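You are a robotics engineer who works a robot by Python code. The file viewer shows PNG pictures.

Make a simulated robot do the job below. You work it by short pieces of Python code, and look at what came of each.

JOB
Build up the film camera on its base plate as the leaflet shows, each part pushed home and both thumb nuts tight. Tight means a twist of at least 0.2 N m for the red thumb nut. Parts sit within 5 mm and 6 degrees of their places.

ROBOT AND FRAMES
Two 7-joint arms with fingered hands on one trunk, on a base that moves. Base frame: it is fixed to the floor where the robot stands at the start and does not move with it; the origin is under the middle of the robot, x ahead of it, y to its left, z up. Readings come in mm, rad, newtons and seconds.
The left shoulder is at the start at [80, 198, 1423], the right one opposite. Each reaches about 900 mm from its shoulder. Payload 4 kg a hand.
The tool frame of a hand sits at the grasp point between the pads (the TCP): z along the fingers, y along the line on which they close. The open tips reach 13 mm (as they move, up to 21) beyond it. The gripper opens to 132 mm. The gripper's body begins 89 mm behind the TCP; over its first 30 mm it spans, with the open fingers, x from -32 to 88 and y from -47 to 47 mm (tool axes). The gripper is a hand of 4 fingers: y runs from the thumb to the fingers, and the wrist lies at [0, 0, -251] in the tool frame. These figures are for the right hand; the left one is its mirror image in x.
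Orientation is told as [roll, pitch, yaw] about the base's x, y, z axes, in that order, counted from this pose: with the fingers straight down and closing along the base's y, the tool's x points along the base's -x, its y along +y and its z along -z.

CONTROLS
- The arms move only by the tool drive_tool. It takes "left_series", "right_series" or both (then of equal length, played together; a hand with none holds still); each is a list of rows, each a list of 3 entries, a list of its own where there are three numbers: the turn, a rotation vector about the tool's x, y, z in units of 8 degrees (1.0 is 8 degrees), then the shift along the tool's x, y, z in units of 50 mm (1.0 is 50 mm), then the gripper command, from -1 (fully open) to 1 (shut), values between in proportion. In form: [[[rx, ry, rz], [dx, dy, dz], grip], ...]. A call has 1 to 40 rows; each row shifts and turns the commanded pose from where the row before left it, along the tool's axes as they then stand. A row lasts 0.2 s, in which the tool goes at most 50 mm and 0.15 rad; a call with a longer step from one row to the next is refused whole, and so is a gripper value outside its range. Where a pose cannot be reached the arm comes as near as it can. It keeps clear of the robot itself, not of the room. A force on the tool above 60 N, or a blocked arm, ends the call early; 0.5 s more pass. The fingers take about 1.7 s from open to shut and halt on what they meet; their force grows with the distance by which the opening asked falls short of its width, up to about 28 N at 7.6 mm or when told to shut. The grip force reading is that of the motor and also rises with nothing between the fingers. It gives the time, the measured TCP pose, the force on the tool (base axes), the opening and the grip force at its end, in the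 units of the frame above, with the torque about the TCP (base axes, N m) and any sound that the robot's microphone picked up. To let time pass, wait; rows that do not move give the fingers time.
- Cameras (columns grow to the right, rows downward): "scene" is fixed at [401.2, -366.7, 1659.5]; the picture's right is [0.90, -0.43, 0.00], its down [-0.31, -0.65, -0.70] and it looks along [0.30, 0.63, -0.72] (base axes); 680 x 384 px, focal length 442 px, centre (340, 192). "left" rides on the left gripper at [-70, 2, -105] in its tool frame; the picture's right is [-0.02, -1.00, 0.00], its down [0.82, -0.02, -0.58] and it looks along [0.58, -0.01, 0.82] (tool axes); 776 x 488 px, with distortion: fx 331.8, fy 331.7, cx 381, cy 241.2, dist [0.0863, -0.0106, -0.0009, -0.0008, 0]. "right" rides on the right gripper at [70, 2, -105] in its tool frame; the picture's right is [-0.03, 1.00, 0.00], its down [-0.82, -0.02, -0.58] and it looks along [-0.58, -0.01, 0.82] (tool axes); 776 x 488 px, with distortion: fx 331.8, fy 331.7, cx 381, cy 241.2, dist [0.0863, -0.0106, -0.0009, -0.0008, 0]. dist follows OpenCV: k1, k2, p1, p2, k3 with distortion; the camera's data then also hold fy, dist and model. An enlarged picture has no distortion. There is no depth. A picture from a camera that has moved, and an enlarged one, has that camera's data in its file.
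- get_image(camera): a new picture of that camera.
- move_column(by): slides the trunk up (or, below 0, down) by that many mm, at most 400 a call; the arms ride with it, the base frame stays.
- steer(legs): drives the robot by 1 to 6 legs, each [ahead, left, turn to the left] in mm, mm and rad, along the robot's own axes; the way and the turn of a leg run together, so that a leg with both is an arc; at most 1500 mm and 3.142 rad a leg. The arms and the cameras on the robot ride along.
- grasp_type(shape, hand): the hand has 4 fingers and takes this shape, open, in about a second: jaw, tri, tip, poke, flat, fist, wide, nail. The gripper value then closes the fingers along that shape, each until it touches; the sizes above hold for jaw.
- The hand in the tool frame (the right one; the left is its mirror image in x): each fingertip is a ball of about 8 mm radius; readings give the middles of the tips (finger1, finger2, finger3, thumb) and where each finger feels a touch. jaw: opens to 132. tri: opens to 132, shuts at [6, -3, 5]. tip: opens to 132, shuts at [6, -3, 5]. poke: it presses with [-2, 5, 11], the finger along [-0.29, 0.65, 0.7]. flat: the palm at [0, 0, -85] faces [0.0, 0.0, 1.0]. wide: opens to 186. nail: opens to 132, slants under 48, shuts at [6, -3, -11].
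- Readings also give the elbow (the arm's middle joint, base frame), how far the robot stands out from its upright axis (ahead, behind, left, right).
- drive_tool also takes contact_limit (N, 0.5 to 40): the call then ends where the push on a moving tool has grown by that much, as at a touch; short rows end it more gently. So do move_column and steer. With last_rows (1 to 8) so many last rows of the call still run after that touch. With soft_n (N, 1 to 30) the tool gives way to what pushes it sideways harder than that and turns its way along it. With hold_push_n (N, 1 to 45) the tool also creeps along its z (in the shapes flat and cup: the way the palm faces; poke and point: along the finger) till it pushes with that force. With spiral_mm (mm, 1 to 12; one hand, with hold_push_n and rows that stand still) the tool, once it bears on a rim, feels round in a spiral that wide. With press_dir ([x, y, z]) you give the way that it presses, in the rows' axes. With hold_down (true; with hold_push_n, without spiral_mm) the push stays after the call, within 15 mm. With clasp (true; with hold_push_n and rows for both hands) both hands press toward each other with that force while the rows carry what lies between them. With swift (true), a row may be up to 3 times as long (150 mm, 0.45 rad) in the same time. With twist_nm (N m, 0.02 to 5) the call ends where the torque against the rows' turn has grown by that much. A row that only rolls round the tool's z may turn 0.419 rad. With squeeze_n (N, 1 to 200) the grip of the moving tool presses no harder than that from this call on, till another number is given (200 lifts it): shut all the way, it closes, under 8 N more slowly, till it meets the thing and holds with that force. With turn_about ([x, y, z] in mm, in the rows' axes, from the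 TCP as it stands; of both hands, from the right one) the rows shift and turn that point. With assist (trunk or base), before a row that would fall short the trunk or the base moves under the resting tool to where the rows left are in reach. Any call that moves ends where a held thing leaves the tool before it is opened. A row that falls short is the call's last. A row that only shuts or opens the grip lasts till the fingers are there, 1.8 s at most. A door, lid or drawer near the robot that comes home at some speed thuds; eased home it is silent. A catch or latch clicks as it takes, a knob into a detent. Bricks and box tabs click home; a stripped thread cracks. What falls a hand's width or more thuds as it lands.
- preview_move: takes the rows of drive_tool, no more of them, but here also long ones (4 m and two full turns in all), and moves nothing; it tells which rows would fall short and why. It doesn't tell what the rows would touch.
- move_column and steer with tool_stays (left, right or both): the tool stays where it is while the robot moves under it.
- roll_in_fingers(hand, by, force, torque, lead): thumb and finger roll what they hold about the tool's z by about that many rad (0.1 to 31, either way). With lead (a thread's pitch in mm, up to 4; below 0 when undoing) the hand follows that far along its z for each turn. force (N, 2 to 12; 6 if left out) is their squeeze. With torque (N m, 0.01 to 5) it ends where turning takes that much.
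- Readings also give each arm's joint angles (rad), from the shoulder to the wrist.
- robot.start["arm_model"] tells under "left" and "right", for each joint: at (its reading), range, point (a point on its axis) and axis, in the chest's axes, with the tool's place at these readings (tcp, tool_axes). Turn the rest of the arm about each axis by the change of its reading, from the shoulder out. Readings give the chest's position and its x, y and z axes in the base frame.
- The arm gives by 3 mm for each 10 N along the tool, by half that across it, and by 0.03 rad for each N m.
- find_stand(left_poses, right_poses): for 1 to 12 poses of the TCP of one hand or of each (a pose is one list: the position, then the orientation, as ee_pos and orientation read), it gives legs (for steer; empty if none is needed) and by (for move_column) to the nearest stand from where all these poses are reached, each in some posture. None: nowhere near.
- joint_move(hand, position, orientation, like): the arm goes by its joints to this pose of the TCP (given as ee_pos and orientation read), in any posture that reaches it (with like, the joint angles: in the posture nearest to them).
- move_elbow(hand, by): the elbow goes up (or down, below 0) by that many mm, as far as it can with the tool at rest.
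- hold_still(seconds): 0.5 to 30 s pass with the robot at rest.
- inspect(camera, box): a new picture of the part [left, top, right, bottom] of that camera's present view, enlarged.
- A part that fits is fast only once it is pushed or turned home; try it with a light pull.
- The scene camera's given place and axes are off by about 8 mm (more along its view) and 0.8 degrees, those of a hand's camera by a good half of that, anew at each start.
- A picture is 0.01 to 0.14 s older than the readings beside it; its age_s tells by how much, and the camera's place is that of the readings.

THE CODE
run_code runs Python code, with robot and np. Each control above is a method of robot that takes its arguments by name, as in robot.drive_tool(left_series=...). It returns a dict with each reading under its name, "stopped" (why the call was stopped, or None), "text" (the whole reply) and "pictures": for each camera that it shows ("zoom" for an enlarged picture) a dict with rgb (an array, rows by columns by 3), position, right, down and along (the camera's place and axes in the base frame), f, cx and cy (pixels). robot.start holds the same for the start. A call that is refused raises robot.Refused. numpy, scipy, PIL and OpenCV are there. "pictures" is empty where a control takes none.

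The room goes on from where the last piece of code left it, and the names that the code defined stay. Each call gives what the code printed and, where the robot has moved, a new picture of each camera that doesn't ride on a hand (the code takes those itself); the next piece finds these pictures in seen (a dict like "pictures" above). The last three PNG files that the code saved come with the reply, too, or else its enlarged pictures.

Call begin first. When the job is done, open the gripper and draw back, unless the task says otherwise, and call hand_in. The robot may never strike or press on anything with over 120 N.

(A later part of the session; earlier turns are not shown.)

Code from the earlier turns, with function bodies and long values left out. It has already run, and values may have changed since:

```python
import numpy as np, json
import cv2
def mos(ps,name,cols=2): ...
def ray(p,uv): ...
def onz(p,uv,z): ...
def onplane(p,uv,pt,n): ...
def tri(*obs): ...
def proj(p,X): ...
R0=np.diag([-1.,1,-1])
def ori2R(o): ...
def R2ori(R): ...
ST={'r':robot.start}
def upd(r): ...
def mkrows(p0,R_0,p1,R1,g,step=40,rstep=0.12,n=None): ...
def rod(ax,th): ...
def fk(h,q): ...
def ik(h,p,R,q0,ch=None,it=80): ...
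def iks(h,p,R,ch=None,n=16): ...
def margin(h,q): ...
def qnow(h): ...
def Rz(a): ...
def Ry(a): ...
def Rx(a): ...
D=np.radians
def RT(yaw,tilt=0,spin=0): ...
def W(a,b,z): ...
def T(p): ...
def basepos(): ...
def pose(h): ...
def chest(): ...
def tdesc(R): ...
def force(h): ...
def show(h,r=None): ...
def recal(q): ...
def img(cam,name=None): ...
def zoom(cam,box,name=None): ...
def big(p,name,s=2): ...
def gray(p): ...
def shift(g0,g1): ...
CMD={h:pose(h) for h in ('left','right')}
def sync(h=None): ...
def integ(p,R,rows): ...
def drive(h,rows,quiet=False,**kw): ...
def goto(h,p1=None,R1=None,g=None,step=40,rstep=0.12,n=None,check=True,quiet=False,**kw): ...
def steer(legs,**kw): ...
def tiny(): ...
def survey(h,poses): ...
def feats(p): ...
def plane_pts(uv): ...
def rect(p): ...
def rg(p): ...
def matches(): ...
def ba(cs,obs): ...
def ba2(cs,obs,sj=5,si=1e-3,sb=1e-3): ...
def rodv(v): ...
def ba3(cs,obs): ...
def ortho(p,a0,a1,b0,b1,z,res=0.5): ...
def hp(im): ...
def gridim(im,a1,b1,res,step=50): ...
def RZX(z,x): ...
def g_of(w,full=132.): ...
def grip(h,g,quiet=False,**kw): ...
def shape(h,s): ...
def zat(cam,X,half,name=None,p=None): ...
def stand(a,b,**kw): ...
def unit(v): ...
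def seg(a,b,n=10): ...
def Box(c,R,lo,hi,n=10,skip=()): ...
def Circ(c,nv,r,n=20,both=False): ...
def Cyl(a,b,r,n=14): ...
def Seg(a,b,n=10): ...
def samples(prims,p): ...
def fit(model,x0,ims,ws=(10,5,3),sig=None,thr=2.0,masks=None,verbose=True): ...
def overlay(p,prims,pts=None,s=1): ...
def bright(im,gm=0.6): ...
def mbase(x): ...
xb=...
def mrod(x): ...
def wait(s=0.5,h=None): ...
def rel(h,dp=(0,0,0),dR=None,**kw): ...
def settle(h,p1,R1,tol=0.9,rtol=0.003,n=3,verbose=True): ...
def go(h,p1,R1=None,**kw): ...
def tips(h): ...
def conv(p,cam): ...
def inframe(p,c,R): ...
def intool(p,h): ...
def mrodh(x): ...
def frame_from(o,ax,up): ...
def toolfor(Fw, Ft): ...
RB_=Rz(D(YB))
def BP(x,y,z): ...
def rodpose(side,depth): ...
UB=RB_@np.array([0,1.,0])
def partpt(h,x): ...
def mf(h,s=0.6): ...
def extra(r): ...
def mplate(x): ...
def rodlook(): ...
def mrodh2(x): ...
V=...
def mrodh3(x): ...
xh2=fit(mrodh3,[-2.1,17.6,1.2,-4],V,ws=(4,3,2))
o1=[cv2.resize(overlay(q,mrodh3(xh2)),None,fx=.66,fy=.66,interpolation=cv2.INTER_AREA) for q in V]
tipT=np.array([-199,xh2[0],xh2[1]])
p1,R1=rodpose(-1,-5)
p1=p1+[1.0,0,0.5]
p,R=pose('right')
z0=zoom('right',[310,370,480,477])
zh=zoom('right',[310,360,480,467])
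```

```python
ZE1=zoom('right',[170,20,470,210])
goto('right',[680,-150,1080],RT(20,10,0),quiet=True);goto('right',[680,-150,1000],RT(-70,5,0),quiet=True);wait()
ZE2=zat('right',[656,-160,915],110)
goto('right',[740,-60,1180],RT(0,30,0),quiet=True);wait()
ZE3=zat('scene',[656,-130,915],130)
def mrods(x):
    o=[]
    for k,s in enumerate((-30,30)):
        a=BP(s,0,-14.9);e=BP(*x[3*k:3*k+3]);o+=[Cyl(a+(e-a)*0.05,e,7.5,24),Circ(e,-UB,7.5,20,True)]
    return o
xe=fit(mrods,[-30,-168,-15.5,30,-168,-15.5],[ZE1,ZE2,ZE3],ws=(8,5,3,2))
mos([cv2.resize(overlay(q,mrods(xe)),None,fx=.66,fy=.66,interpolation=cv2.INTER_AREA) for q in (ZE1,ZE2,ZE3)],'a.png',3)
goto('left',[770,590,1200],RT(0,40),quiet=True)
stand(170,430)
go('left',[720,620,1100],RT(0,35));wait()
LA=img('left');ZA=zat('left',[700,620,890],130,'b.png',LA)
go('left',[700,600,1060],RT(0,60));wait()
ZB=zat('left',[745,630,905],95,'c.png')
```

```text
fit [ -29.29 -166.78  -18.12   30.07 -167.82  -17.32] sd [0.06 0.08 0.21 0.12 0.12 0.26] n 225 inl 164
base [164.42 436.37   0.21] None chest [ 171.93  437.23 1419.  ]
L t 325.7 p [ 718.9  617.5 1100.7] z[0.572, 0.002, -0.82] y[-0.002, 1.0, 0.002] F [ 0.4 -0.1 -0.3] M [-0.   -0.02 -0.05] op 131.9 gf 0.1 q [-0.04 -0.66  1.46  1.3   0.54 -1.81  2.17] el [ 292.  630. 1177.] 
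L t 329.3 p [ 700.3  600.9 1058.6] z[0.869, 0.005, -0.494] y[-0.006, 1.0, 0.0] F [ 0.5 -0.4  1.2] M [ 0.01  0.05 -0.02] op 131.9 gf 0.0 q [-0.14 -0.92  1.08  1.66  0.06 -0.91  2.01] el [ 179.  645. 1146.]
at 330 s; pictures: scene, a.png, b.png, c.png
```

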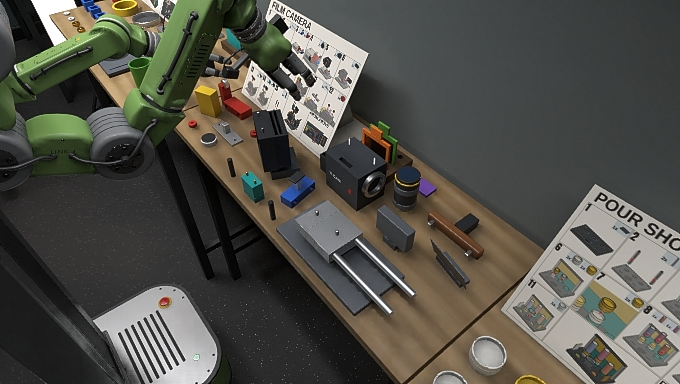

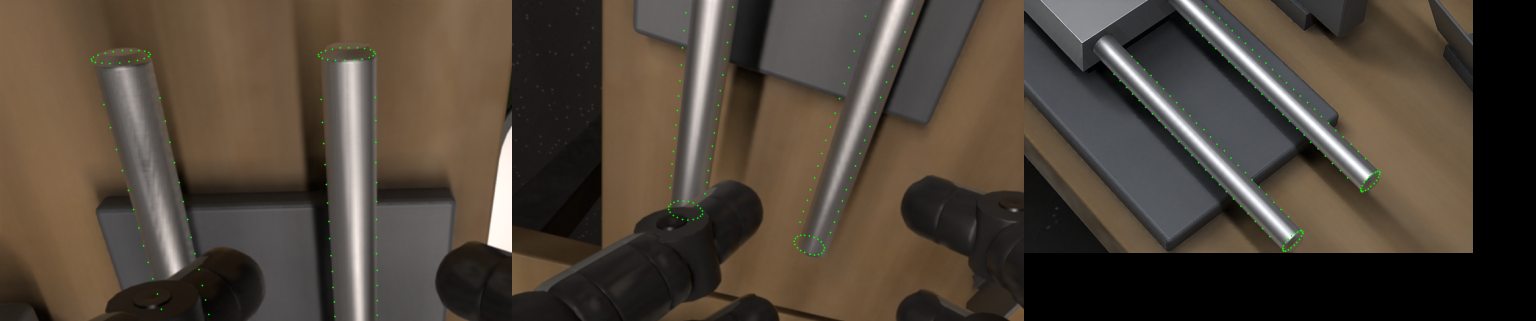

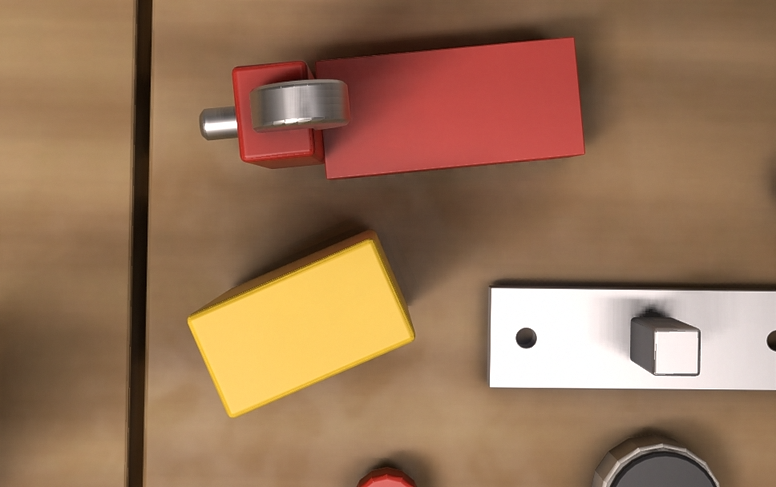

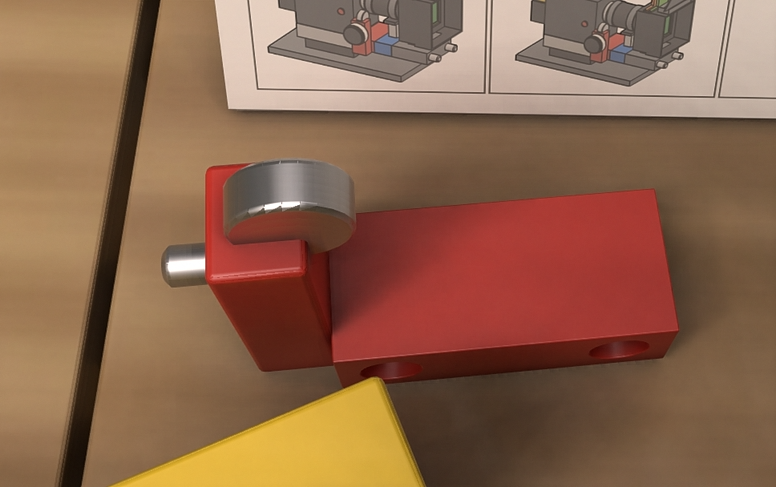

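```python
ZC=zat('scene',[720,630,900],110)
print(tri((ZA,(574,38)),(ZB,(655,190))),tri((ZA,(584,153)),(ZB,(678,330))),tri((ZA,(328,178)),(ZB,(336,361))))
print(tri((ZA,(234,68)),(ZB,(207,168))),tri((ZA,(243,160)),(ZB,(210,278))),tri((ZA,(200,124)),(ZB,(162,266))))
def red_prims(c,R,d):
    # frame: x along the block away from the tower, y along the rods, z up; origin on the middle between the holes
    L,Wd,Ht,Hb,tw,td,tt,pz,pl,hr=d;c=np.array(c,float)
    o=[Box(c,R,[-L/2,-Wd/2,-Hb],[L/2,Wd/2,Ht],10,skip=((0,0),)),Box(c,R,[-L/2-tw,-td/2,-Hb],[-L/2,td/2,tt],8)]
    for s in (-30,30):
        for f in (-1,1): o.append(Circ(c+R@[s,f*Wd/2,0],R@[0,f,0],hr,14))
    o.append(Cyl(c+R@[-L/2-tw-1,0,pz],c+R@[-L/2-tw-pl+1.5,0,pz],4,5));o.append(Circ(c+R@[-L/2-tw-pl,0,pz],R@[-1,0,0],3,8,True))
    return o
X1=tri((ZA,(574,38)),(ZB,(655,190)))[0];X2=tri((ZA,(584,153)),(ZB,(678,330)))[0];X3=tri((ZA,(328,178)),(ZB,(336,361)))[0]
c0=(X1+X3)/2-[0,0,14];yw=np.degrees(np.arctan2(*(X2-X3)[[1,0]]))
def mred(x): return red_prims(x[:3],Rz(D(x[3])),x[4:])
xred=fit(mred,[*c0,yw,np.linalg.norm(X2-X3),np.linalg.norm(X2-X1),14,14,20,26,58,35,10,8],[ZA,ZB,ZC],ws=(20,12,6,3,2))
mos([overlay(q,mred(xred)) for q in (ZB,ZC)],'a.png',2)
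```

```text
(array([770.9 , 559.42, 885.34]), [0.4, 0.4]) (array([732.31, 554.6 , 884.29]), [0.37, 0.37]) (array([721.23, 641.07, 884.99]), [0.49, 0.49])
(array([751.04, 666.99, 934.01]), [0.94, 0.94]) (array([724.76, 663.13, 935.35]), [0.53, 0.53]) (array([736.32, 680.59, 909.52]), [0.88, 0.88])
fit [746.24 601.56 868.91 -82.93  89.19  39.44  16.81   8.75  21.03  27.04  64.74  44.75   4.65  11.63] sd [0.04 0.05 0.29 0.05 0.11 0.09 0.32 0.33 0.1  0.09 0.32 0.42 0.15 0.21] n 440 inl 276
at 330 s; pictures: a.png
```

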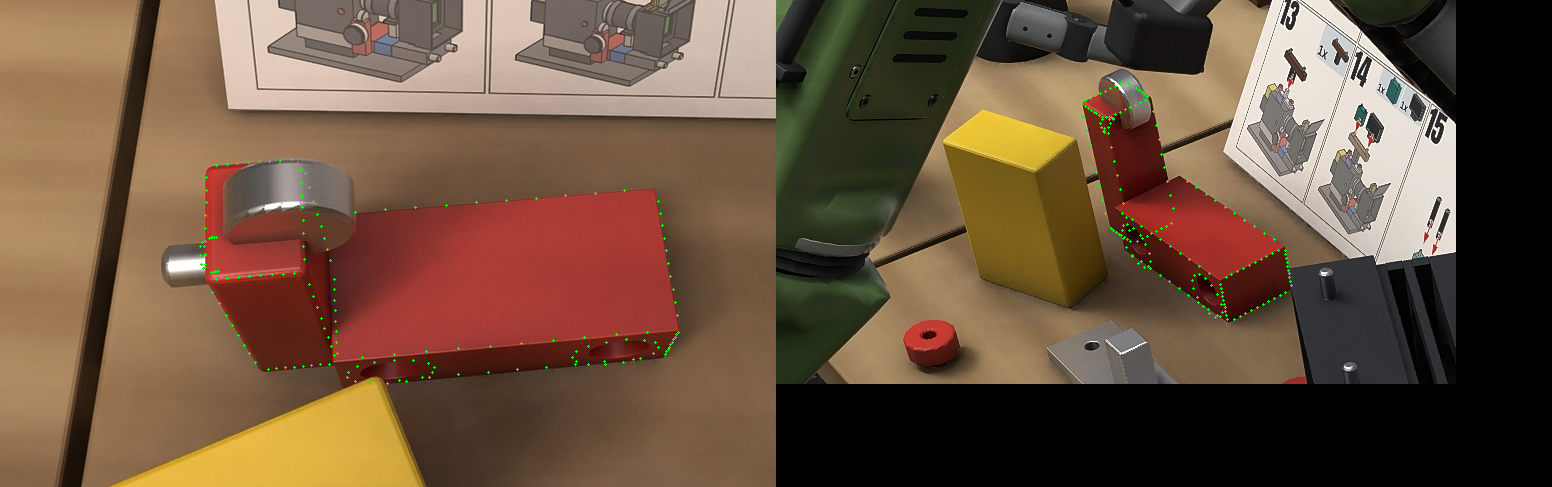

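```python
xred=fit(mred,[746.2,601.5,872.5,-82.9,88.5,39.5,12.8,12.5,21.5,27,61.5,37,12,8],[ZA,ZB,ZC],ws=(5,3,2),sig=[5]*13+[0.3])
o1=overlay(ZB,mred(xred))
go('left',[760,590,1120],RT(0,40));
goto('right',[720,200,1100],RT(0,0,0),quiet=True);wait()
ZD=zat('right',[680,190,885],80);
goto('right',[690,120,1060],RT(90,0,0),quiet=True);wait()
ZE=zat('right',[680,190,885],80);
goto('right',[740,100,1180],RT(0,30,0),quiet=True);wait()
ZF=zat('scene',[680,190,885],80)
mos([o1,ZD,ZE,ZF],'a.png',2)
```

```text
fit [746.3  601.35 872.07 -82.86  88.96  39.37  13.66  11.8   21.35  27.05  61.69  40.07  12.57   7.92] sd [0.04 0.05 0.22 0.05 0.1  0.09 0.26 0.27 0.1  0.1  0.26 0.36 0.15 0.12] n 473 inl 301
L t 332.8 p [ 758.4  589.3 1121.2] z[0.641, -0.0, -0.767] y[0.003, 1.0, 0.002] F [-0.8 -0.2  0.3] M [-0.01  0.   -0.01] op 131.9 gf 0.1 q [-0.12 -0.54  1.43  1.21  0.43 -1.68  2.18] el [ 315.  624. 1193.]
at 343 s; pictures: scene, a.png
```

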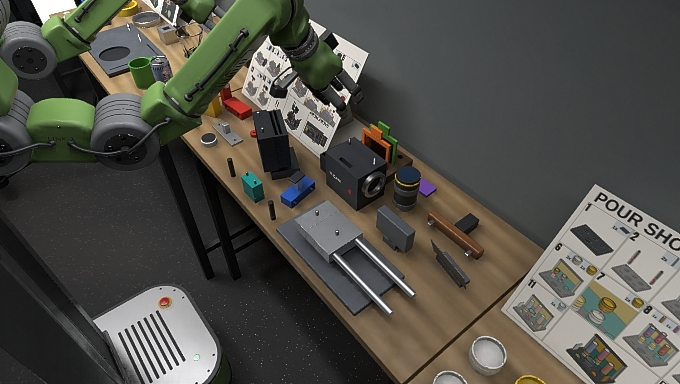

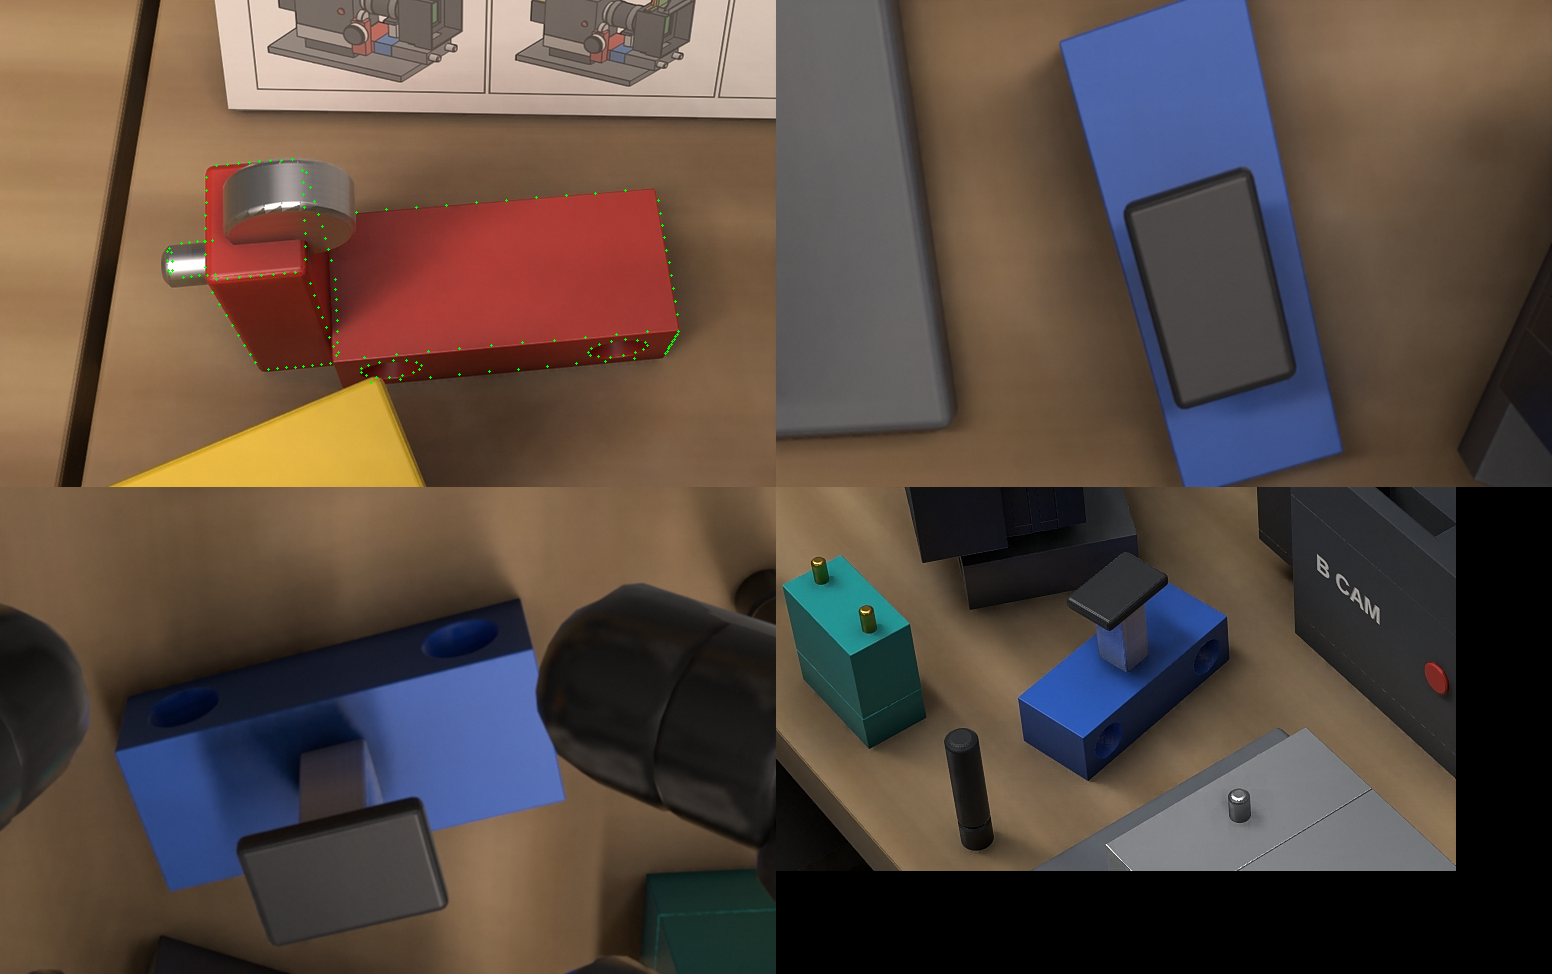

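```python
goto('left',[760,600,1200],RT(0,45),quiet=True)
stand(190,660)
cR=xred[:3].copy();cR[2]=872.5;RR=Rz(D(xred[3]))
pg=cR+RR@[27.3,0,13];Rg=RT(xred[3],0,0)
goto('right',[740,520,1120],RT(-50,10,0),quiet=True)
goto('right',pg+[0,0,130],Rg,g=g_of(58),quiet=True)
go('right',pg+[0,0,45],Rg);wait()
RA=img('right')
dred=[89,39.4,13.0,12.5,21.4,27,61.5,37,13,7.9]
za=zoom('right',[200,20,560,246])
def mred2(x): return red_prims(x[:3],Rz(D(x[3])),dred)
x2=fit(mred2,[*cR,xred[3]],[za,ZB,ZA],ws=(6,3,2))
mos([RA['rgb'],overlay(za,mred2(x2))],'a.png')
```

```text
base [194.92 657.71  -0.02] None chest [ 198.76  660.38 1429.4 ]
R t 353.3 p [750.3 574.6 932.1] z[-0.009, -0.001, -1.0] y[0.992, 0.122, -0.009] F [ 0.8  0.6 -0.3] M [0.01 0.01 0.01] op 57.2 gf 0.0 q [-0.24  0.24  0.5   1.01  2.37  2.2   2.48] el [ 450.  499. 1163.] 
fit [746.05 601.17 872.97 -82.9 ] sd [0.04 0.04 0.13 0.05] n 342 inl 181
at 354 s; pictures: scene, a.png
```

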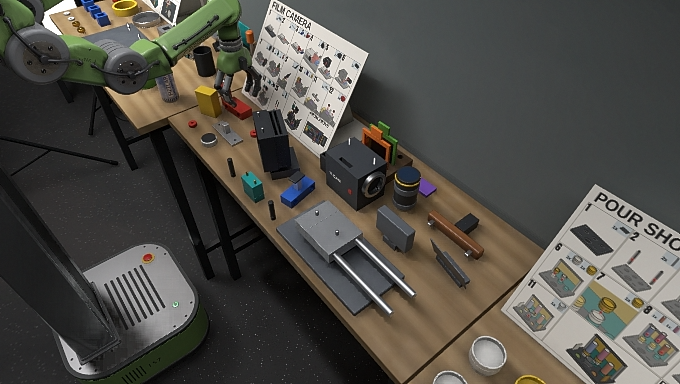

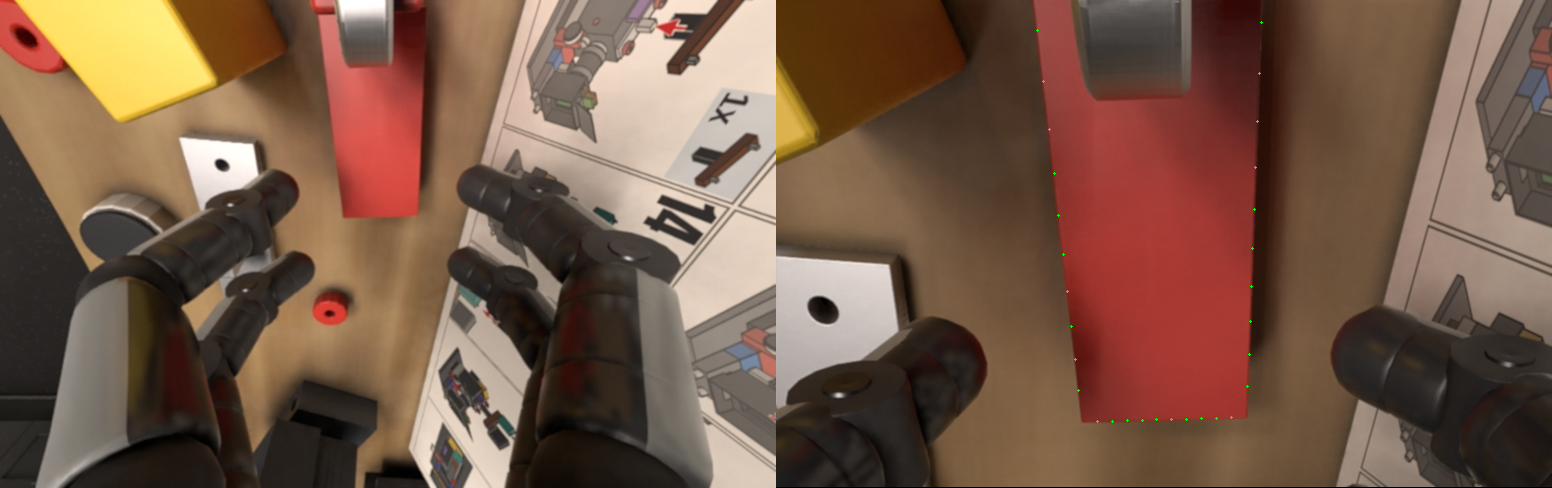

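```python
cR=np.array([746.1,601.2,872.7]);pg=cR+RR@[27.0,0,12.3]
r=rel('right',pg+[0,0,2]-pose('right')[0],contact_limit=5,step=10);assert not r['stopped']
settle('right',pg,Rg,tol=0.8,n=4)
r=grip('right',1);print(r.get('right_touch'))
rel('right',[0,0,25],step=8);print(mf('right'),ST['r'].get('right_touch'))
img('right','a.png');zat('scene',pg+[0,20,30],100,'b.png')
```

```text
R t 356.1 p [749.  574.6 886.4] z[-0.007, -0.001, -1.0] y[0.992, 0.122, -0.007] F [ 0.3 -0.3  0.6] M [-0.01  0.02 -0.01] op 57.2 gf 0.1 q [-0.24  0.29  0.38  0.97  2.47  2.02  2.58] el [ 449.  502. 1156.] 
R t 358.6 p [749.8 574.4 886. ] z[-0.001, 0.004, -1.0] y[0.992, 0.123, -0.001] F [ 0.2 -0.3  0.3] M [-0.03  0.01  0.  ] op 57.2 gf 0.0 q [-0.23  0.28  0.38  0.98  2.48  2.01  2.59] el [ 450.  502. 1151.] 
R t 360.3 p [750.1 574.4 886.2] z[-0.004, 0.005, -1.0] y[0.992, 0.124, -0.003] F [ 0.4 -0.8  0. ] M [ 0.01  0.02 -0.04] op 31.5 gf 26.7 q [-0.23  0.28  0.38  0.98  2.48  2.01  2.59] el [ 452.  499. 1156.] 
[[18.2, 15.9, 4.1], [-14.5, 11.8, 1.5], [-15.5, 9.2, 0.1], [20.0, -24.1, 5.5]]
R t 361.6 p [748.8 572.8 909.8] z[-0.002, 0.001, -1.0] y[0.992, 0.123, -0.002] F [ 0.8 -0.7 -2.4] M [-0.16 -0.    0.  ] op 29.2 gf 28.1 q [-0.24  0.25  0.44  1.01  2.42  2.12  2.53] el [ 448.  502. 1159.] 
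[-0.11 -0.06 -2.7 ] [[18.0, 20.9, 3.5], None, None, [18.9, -19.4, 3.8]]
at 362 s; pictures: scene, a.png, b.png
```

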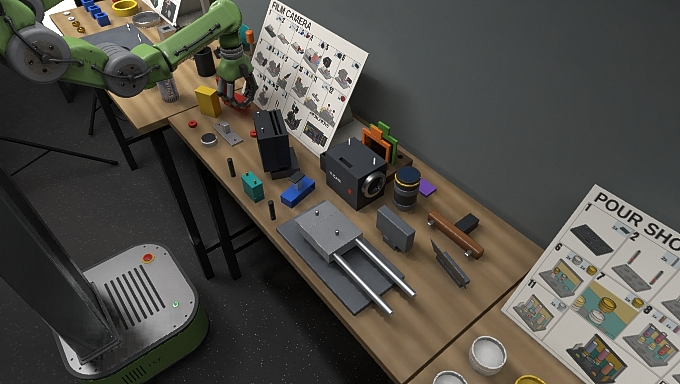

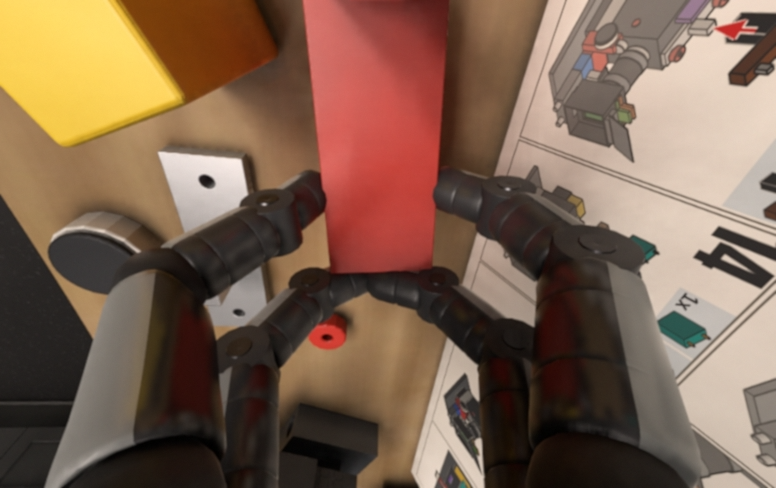

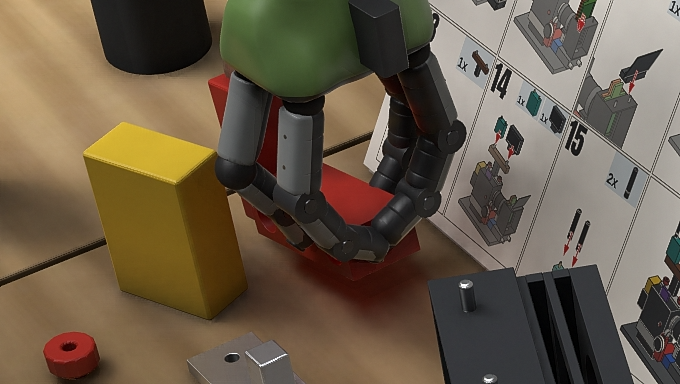

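```python
r=rel('right',[0,0,-26],contact_limit=6,step=3,check=False);print(mf('right'),ST['r'].get('right_touch'))
zat('scene',pg+[0,20,20],100,'b.png');img('right','a.png')
```

```text
R t 364.4 p [750.2 574.3 885.2] z[-0.001, 0.012, -1.0] y[0.993, 0.122, 0.0] F [ 0.4 -2.1  2.5] M [ 0.25 -0.02 -0.03] op 29.6 gf 28.3 q [-0.23  0.28  0.37  0.98  2.49  2.    2.58] el [ 450.  501. 1152.] 
[ 0.29 -1.03  1.62] [[19.2, 20.7, 3.9], None, None, [18.7, -19.1, 3.7]]
at 365 s; pictures: scene, b.png, a.png
```

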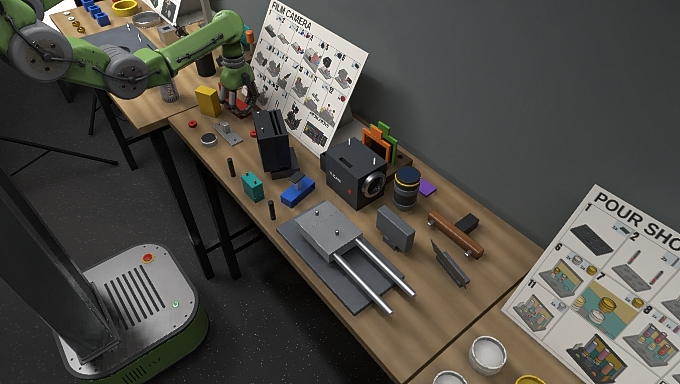

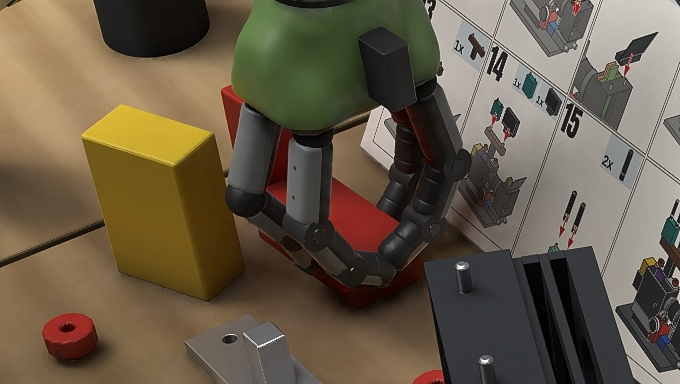

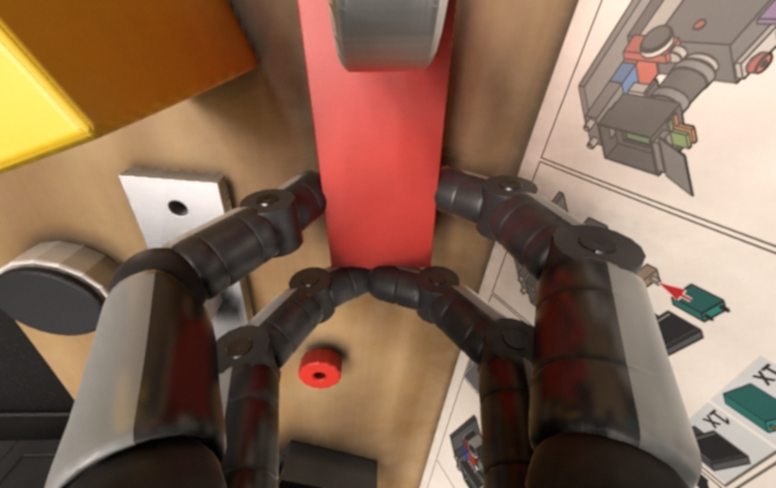

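```python
grip('right',g_of(58));sync('right')
go('right',pg+[0,0,30],Rg);wait()
za=zoom('right',[200,20,560,246]);zs=zat('scene',cR+[0,10,20],100)
x2=fit(mred2,[*cR+RR@[-3,0,0],xred[3]],[za,zs],ws=(25,15,8,4,2),sig=[10,10,0.2,5])
mos([overlay(zs,mred2(x2)),overlay(za,mred2(x2))],'a.png')
```

```text
R t 367.1 p [750.1 574.5 885.4] z[-0.001, 0.018, -1.0] y[0.992, 0.123, 0.001] F [0.4 0.3 0.9] M [-0.01  0.01  0.01] op 58.3 gf 0.1 q [-0.23  0.28  0.37  0.99  2.49  2.01  2.58] el [ 448.  500. 1152.] 
R t 369.4 p [749.4 575.3 915.2] z[0.002, 0.002, -1.0] y[0.992, 0.13, 0.002] F [0.  0.5 0.8] M [ 0.03 -0.01 -0.02] op 58.2 gf 0.1 q [-0.24  0.25  0.45  1.02  2.41  2.13  2.52] el [ 448.  503. 1160.] 
fit [747.07 607.47 872.63 -83.58] sd [0.06 0.16 0.12 0.1 ] n 182 inl 122
at 370 s; pictures: scene, a.png
```

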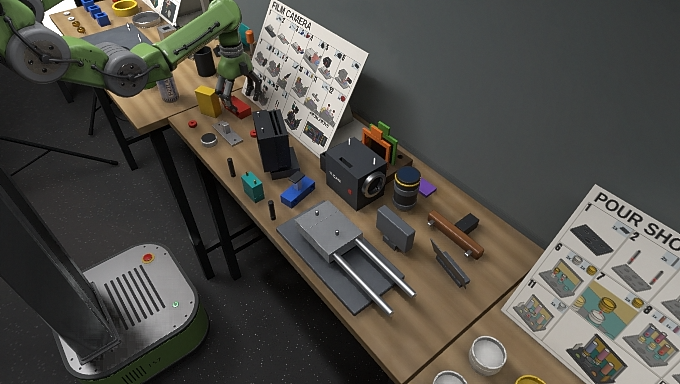

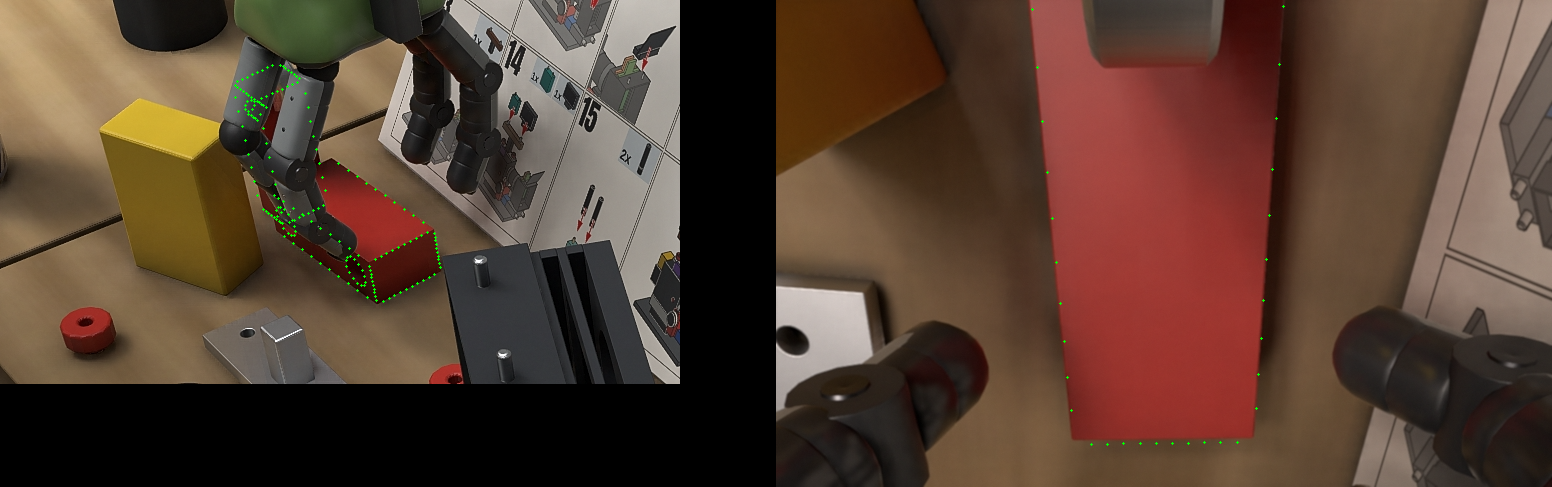

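```python
cR=np.array([747.0,607.9,872.7]);RR=Rz(D(x2[3]))
Rg=RR@Ry(-D(5))@R0
print(Rg[:,0])
tipO=cR+RR@[43.2,0,8.5]
pg=tipO-Rg@[-18,0,5]
goto('right',pg+[0,0,15]+(CMD['right'][0]-pose('right')[0]),Rg,quiet=True)
r=rel('right',pg+[0,0,0.5]-pose('right')[0],contact_limit=5,step=5);assert not r['stopped']
settle('right',pg,Rg,tol=0.8,n=4)
grip('right',g_of(44),quiet=True)
r=grip('right',g_of(32));print(r.get('right_touch'),r['right_fingertips'])
img('right','a.png')
```

```text
[-0.11  0.99 -0.09]
R t 371.8 p [746.6 584.9 884.6] z[0.011, -0.1, -0.995] y[0.993, 0.117, -0.001] F [ 0.6 -0.7  0.2] M [ 0.03 -0.03 -0.03] op 58.2 gf 0.1 q [-0.31  0.31  0.36  0.96  2.37  2.01  2.66] el [ 449.  515. 1155.] 
R t 374.0 p [751.5 584.2 885.6] z[0.012, -0.084, -0.996] y[0.994, 0.108, 0.003] F [-0.5  0.3 -0.6] M [-0.04 -0.   -0.05] op 58.2 gf 0.0 q [-0.3   0.32  0.35  0.96  2.4   2.    2.66] el [ 450.  517. 1154.] 
R t 376.2 p [750.5 583.  885. ] z[0.012, -0.084, -0.996] y[0.994, 0.108, 0.003] F [-0.7 -0.2  0.4] M [-0.04 -0.03  0.01] op 36.5 gf 16.8 q [-0.3   0.32  0.35  0.96  2.4   2.    2.66] el [ 450.  517. 1154.] 
[[17.7, 20.2, 5.0], [-17.6, 20.3, 4.8], [-17.9, -20.0, 4.9], [18.3, -19.5, 4.9]] [[18.2, 24.7, 5.1], [-18.3, 24.8, 5.3], [-17.7, -25.4, 4.7], [17.4, -24.9, 4.7]]
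at 376 s; pictures: scene, a.png
```

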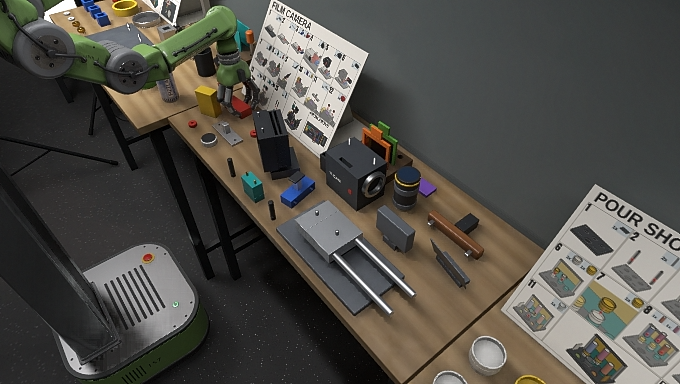

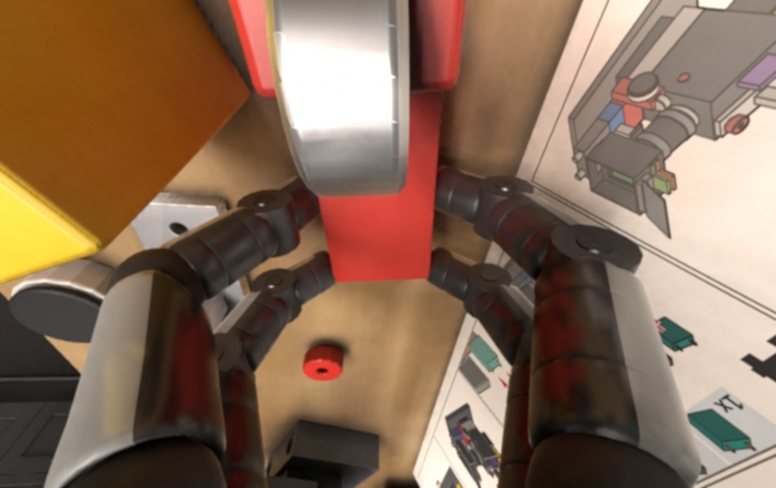

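```python
r=grip('right',g_of(28.8));print(r.get('right_touch'),r['right_fingertips'])
wait();p,R=pose('right');Ft0=(R.T@(cR-p),R.T@RR);print(Ft0[0])
def heldfit(prim,Ft,V,ws=(8,4,2),sig=(4,4,4,3,3,3),masks=None):
    def m(x): return prim(Ft[0]+x[:3],rodv(D(x[3:6]))@Ft[1])
    x=fit(m,np.zeros(6),V,ws=ws,sig=sig,masks=masks)
    return (Ft[0]+x[:3],rodv(D(x[3:6]))@Ft[1])
pr=lambda c,R:red_prims(c,R,dred)
i0=img('right')
rel('right',[0,0,30],step=8);print(mf('right'),ST['r'].get('right_touch'))
i1=img('right');wait(8);i2=img('right');print(ST['r'].get('right_touch'))
mos([i['rgb'][0:320,200:560] for i in (i0,i1,i2)],'a.png',3)
```

```text
R t 376.8 p [750.6 582.9 885. ] z[0.012, -0.086, -0.996] y[0.994, 0.108, 0.003] F [-0.7 -0.7  0.7] M [-0.03 -0.02  0.02] op 36.5 gf 28.4 q [-0.3   0.32  0.35  0.96  2.39  2.    2.66] el [ 450.  517. 1154.] 
[[17.9, 20.6, 4.8], [-18.0, 20.4, 4.3], [-18.0, -20.1, 4.0], [18.3, -20.5, 4.7]] [[17.7, 23.6, 5.1], [-17.5, 24.6, 3.6], [-17.5, -23.7, 4.0], [18.0, -25.3, 3.6]]
[26.18 -0.93 10.16]
R t 378.5 p [750.5 583.1 913.5] z[0.014, -0.089, -0.996] y[0.994, 0.108, 0.004] F [ 0.   0.1 -2.3] M [-0.12 -0.    0.02] op 36.5 gf 27.9 q [-0.3   0.28  0.43  1.    2.32  2.13  2.59] el [ 452.  512. 1159.] 
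[-0.37  0.22 -2.4 ] [[17.4, 20.5, 4.9], [-18.1, 20.0, 4.6], [-17.3, -19.5, 3.3], [17.5, -20.8, 3.8]]
[[18.0, 20.2, 5.0], [-17.7, 19.6, 4.1], [-17.8, -19.7, 3.9], [18.3, -20.3, 3.8]]
at 387 s; pictures: scene, a.png
```

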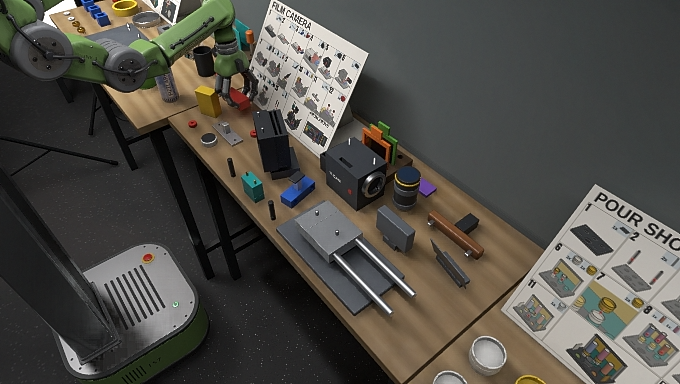

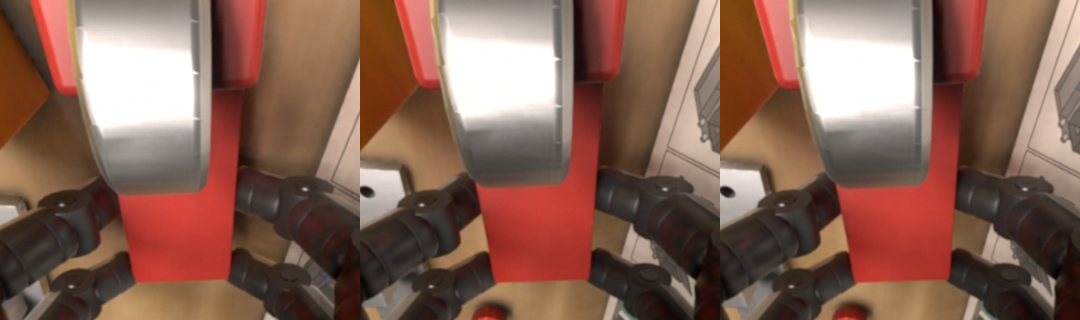

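```python
goto('right',[745,580,1000],quiet=True,step=25)
goto('right',[730,540,1100],quiet=True)
goto('right',[710,460,1100],RT(0,5,0),quiet=True)
stand(195,40)
FW=lambda y:(BP(0.3,y,-17.3),RB_)
p1,R1=toolfor(FW(-170-19.7-25),Ft0);print(p1,tdesc(R1))
go('right',p1+[0,0,50],R1);wait()
zs=zat('scene',p1+[-30,0,50],100,'b.png')
show('left')
for cam,hd,tl in [([520,-40,1000],-50,90),([560,30,1010],-65,90),([600,60,1040],-80,80),([480,-100,980],-35,95)]:
    R=RT(hd,tl);p=np.array(cam)-R@[-70,2,-105]
    sol=iks('left',p,R,n=12);print(cam,p,[q.round(2) for q in sol[:3]])
```

```text
base [199.26  43.26   0.27] None chest [ 200.16   42.73 1424.2 ]
[ 682.76 -244.64  925.1 ] z[0.087, 0.004, -0.996] y[-0.006, 1.0, 0.003]
R t 400.0 p [ 684.1 -245.   975.2] z[0.087, 0.009, -0.996] y[-0.003, 1.0, 0.009] F [ 0.   0.  -1.9] M [-0.02 -0.12 -0.01] op 36.4 gf 27.7 q [ 0.24 -0.37  1.23  0.99  2.4   2.2   0.56] el [ 364. -174. 1176.] 
L t 400.5 p [ 789.5  205.2 1199.1] z[0.706, 0.0, -0.708] y[0.001, 1.0, 0.001] F [ 0.3 -0.5  0. ] M [ 0.03 -0.01  0.04] op 131.9 gf 0.0 q [-0.11 -0.5   1.48  1.31  0.49 -1.81  2.22] el [ 356.  231. 1207.] 
[520, -40, 1000] [ 585.96 -121.72  930.  ] [array([-0.86, -0.12, -0.24,  1.53, -0.17,  0.46,  1.5 ])]
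[560, 30, 1010] [602.56 -66.01 940.  ] [array([-0.34, -0.06, -0.33,  1.6 , -1.5 ,  1.  ,  2.39]), array([-0.34, -0.2 , -0.06,  1.47, -1.5 ,  1.  ,  2.39]), array([-0.34, -0.63,  1.35,  0.08, -1.31,  1.23,  1.86])]
[600, 60, 1040] [613.88 -30.21 952.83] [array([-0.09,  0.09, -0.4 ,  1.73,  1.88, -1.53,  0.34]), array([-0.09,  0.09, -0.41,  1.73, -2.16,  1.53,  2.58]), array([-0.09, -0.38,  0.58,  1.13,  1.9 , -1.52,  0.24])]
[480, -100, 980] [ 569.53 -165.13  919.42] [array([-1.25, -0.23,  0.55,  0.62, -2.02, -1.09, -1.92]), array([-1.25, -0.24,  0.58,  0.6 , -2.02, -1.1 , -1.91]), array([-1.25,  0.12, -0.3 ,  1.23,  0.63,  1.  ,  0.55])]
at 401 s; pictures: scene, b.png
```

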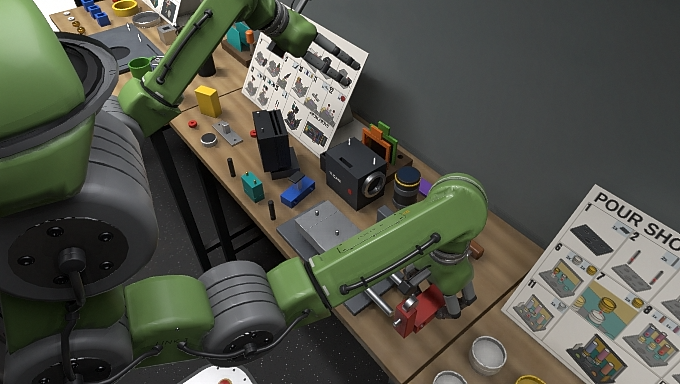

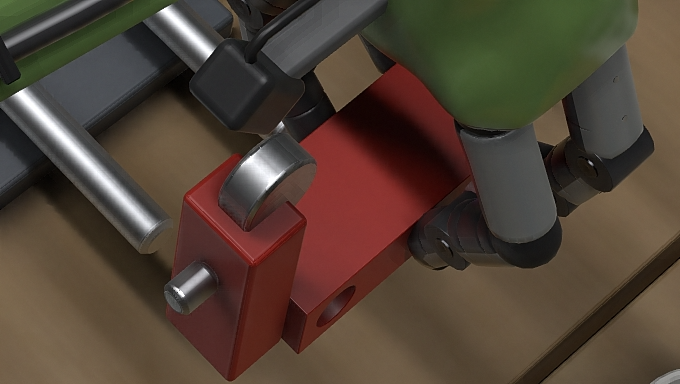

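```python
print(ST['r'].get("left joints allow a turn about the tool's z of"))
goto('left',[730,150,1130],RT(-20,25,70),quiet=True)
goto('left',[680,90,1060],RT(-60,25,150),quiet=True)
goto('left',[635,30,995],RT(-80,30,180))
goto('right',p1+[0,0,0],R1,quiet=True,step=15);settle('right',p1,R1);wait()
zl=zat('left',BP(-5,-180,-5),80);zs=zat('scene',p1+[-30,0,0],100);zr=zoom('right',[150,0,610,290])
V=[intool(q,'right') for q in (zl,zs,zr)]
Ft=heldfit(pr,Ft0,V,ws=(16,8,4,2))
mos([overlay(q,pr(*Ft)) for q in V]+[overlay(zl,mrods(xe))],'a.png')
```

```text
None
L t 409.6 p [636.3  26.8 996.2] z[0.086, -0.492, -0.866] y[-0.985, -0.175, 0.002] F [ 0.8  0.4 -0.4] M [-0.01  0.01  0.01] op 131.9 gf 0.0 q [-0.26 -0.35  0.84  1.5   1.23 -2.15 -1.82] el [ 330.  224. 1124.] 
R t 412.3 p [ 683.4 -244.3  924.7] z[0.087, 0.003, -0.996] y[-0.004, 1.0, 0.003] F [ 0.5  0.3 -2.7] M [-0.02 -0.16  0.  ] op 36.5 gf 27.7 q [ 0.24 -0.34  1.1   0.98  2.49  2.02  0.66] el [ 361. -177. 1163.] 
fit [-2.2  -0.7  -1.97  0.72 -1.87 -0.17] sd [0.04 0.06 0.05 0.07 0.04 0.07] n 258 inl 157
at 413 s; pictures: scene, a.png
```

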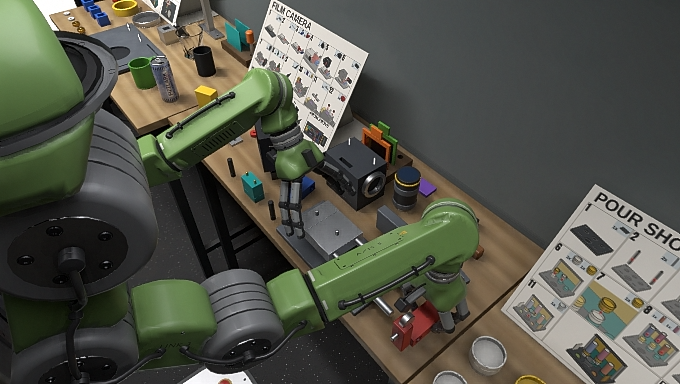

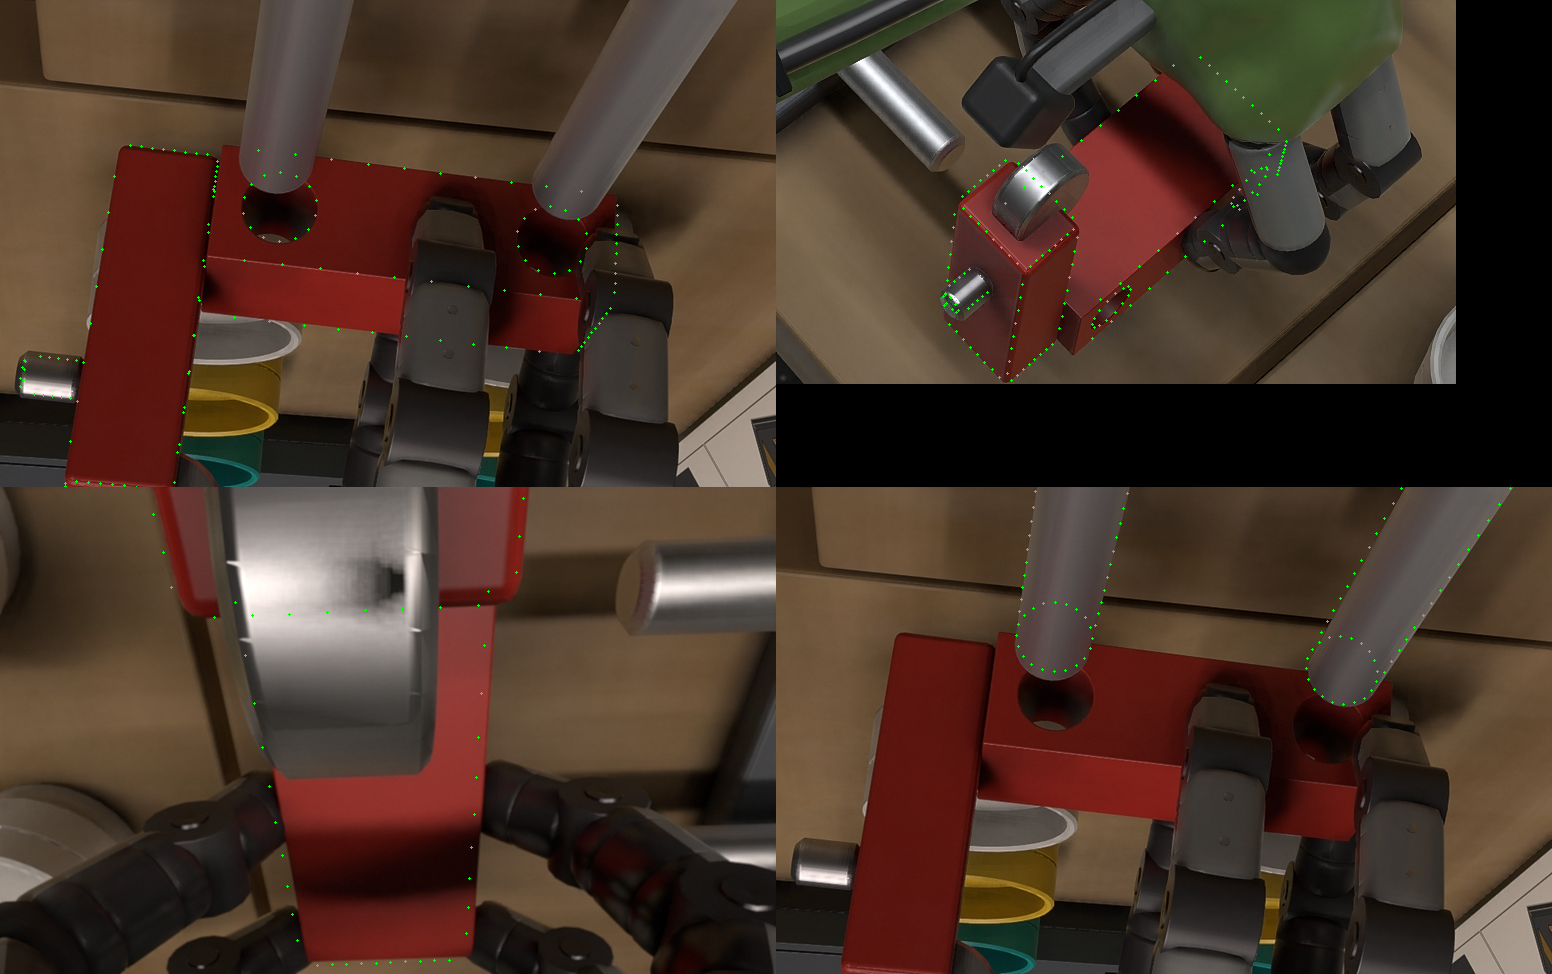

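```python
xe=fit(mrods,[-29.5,-168,-17,30.1,-168,-17],[zl,zs,zr,ZE3],ws=(6,4,2),sig=[2,.7,2,2,.7,2])
Fe=lambda y:(BP((xe[0]+xe[3])/2,y,(xe[2]+xe[5])/2),RB_@Rx(D(0.5))@Ry(-(xe[5]-xe[2])/60))
p1,R1=toolfor(Fe(-170-19.7-4),Ft);print(p1,tdesc(R1))
p,R=pose('right');rel('right',p1-p,R1@R.T,step=4,quiet=True);settle('right',p1,R1);wait()
zl=zat('left',BP(0,-172,-15),60)
def heldw(h,Ft): p,R=pose(h);return p+R@Ft[0],R@Ft[1]
mos([overlay(zl,pr(*heldw('right',Ft))+mrods(xe)),bright(zl['rgb'])],'a.png')
```

```text
fit [ -29.48 -167.85  -17.25   30.51 -168.17  -16.83] sd [0.06 0.1  0.2  0.06 0.08 0.08] n 262 inl 185
[ 681.01 -223.19  922.64] z[0.061, 0.025, -0.998] y[-0.004, 1.0, 0.024]
R t 415.8 p [ 680.4 -222.   922.7] z[0.066, 0.018, -0.998] y[0.001, 1.0, 0.018] F [2.  0.1 0.1] M [ 0.06 -0.13 -0.02] op 36.5 gf 28.1 q [ 0.19 -0.35  1.1   0.98  2.48  2.05  0.7 ] el [ 362. -170. 1159.]
at 416 s; pictures: scene, a.png
```

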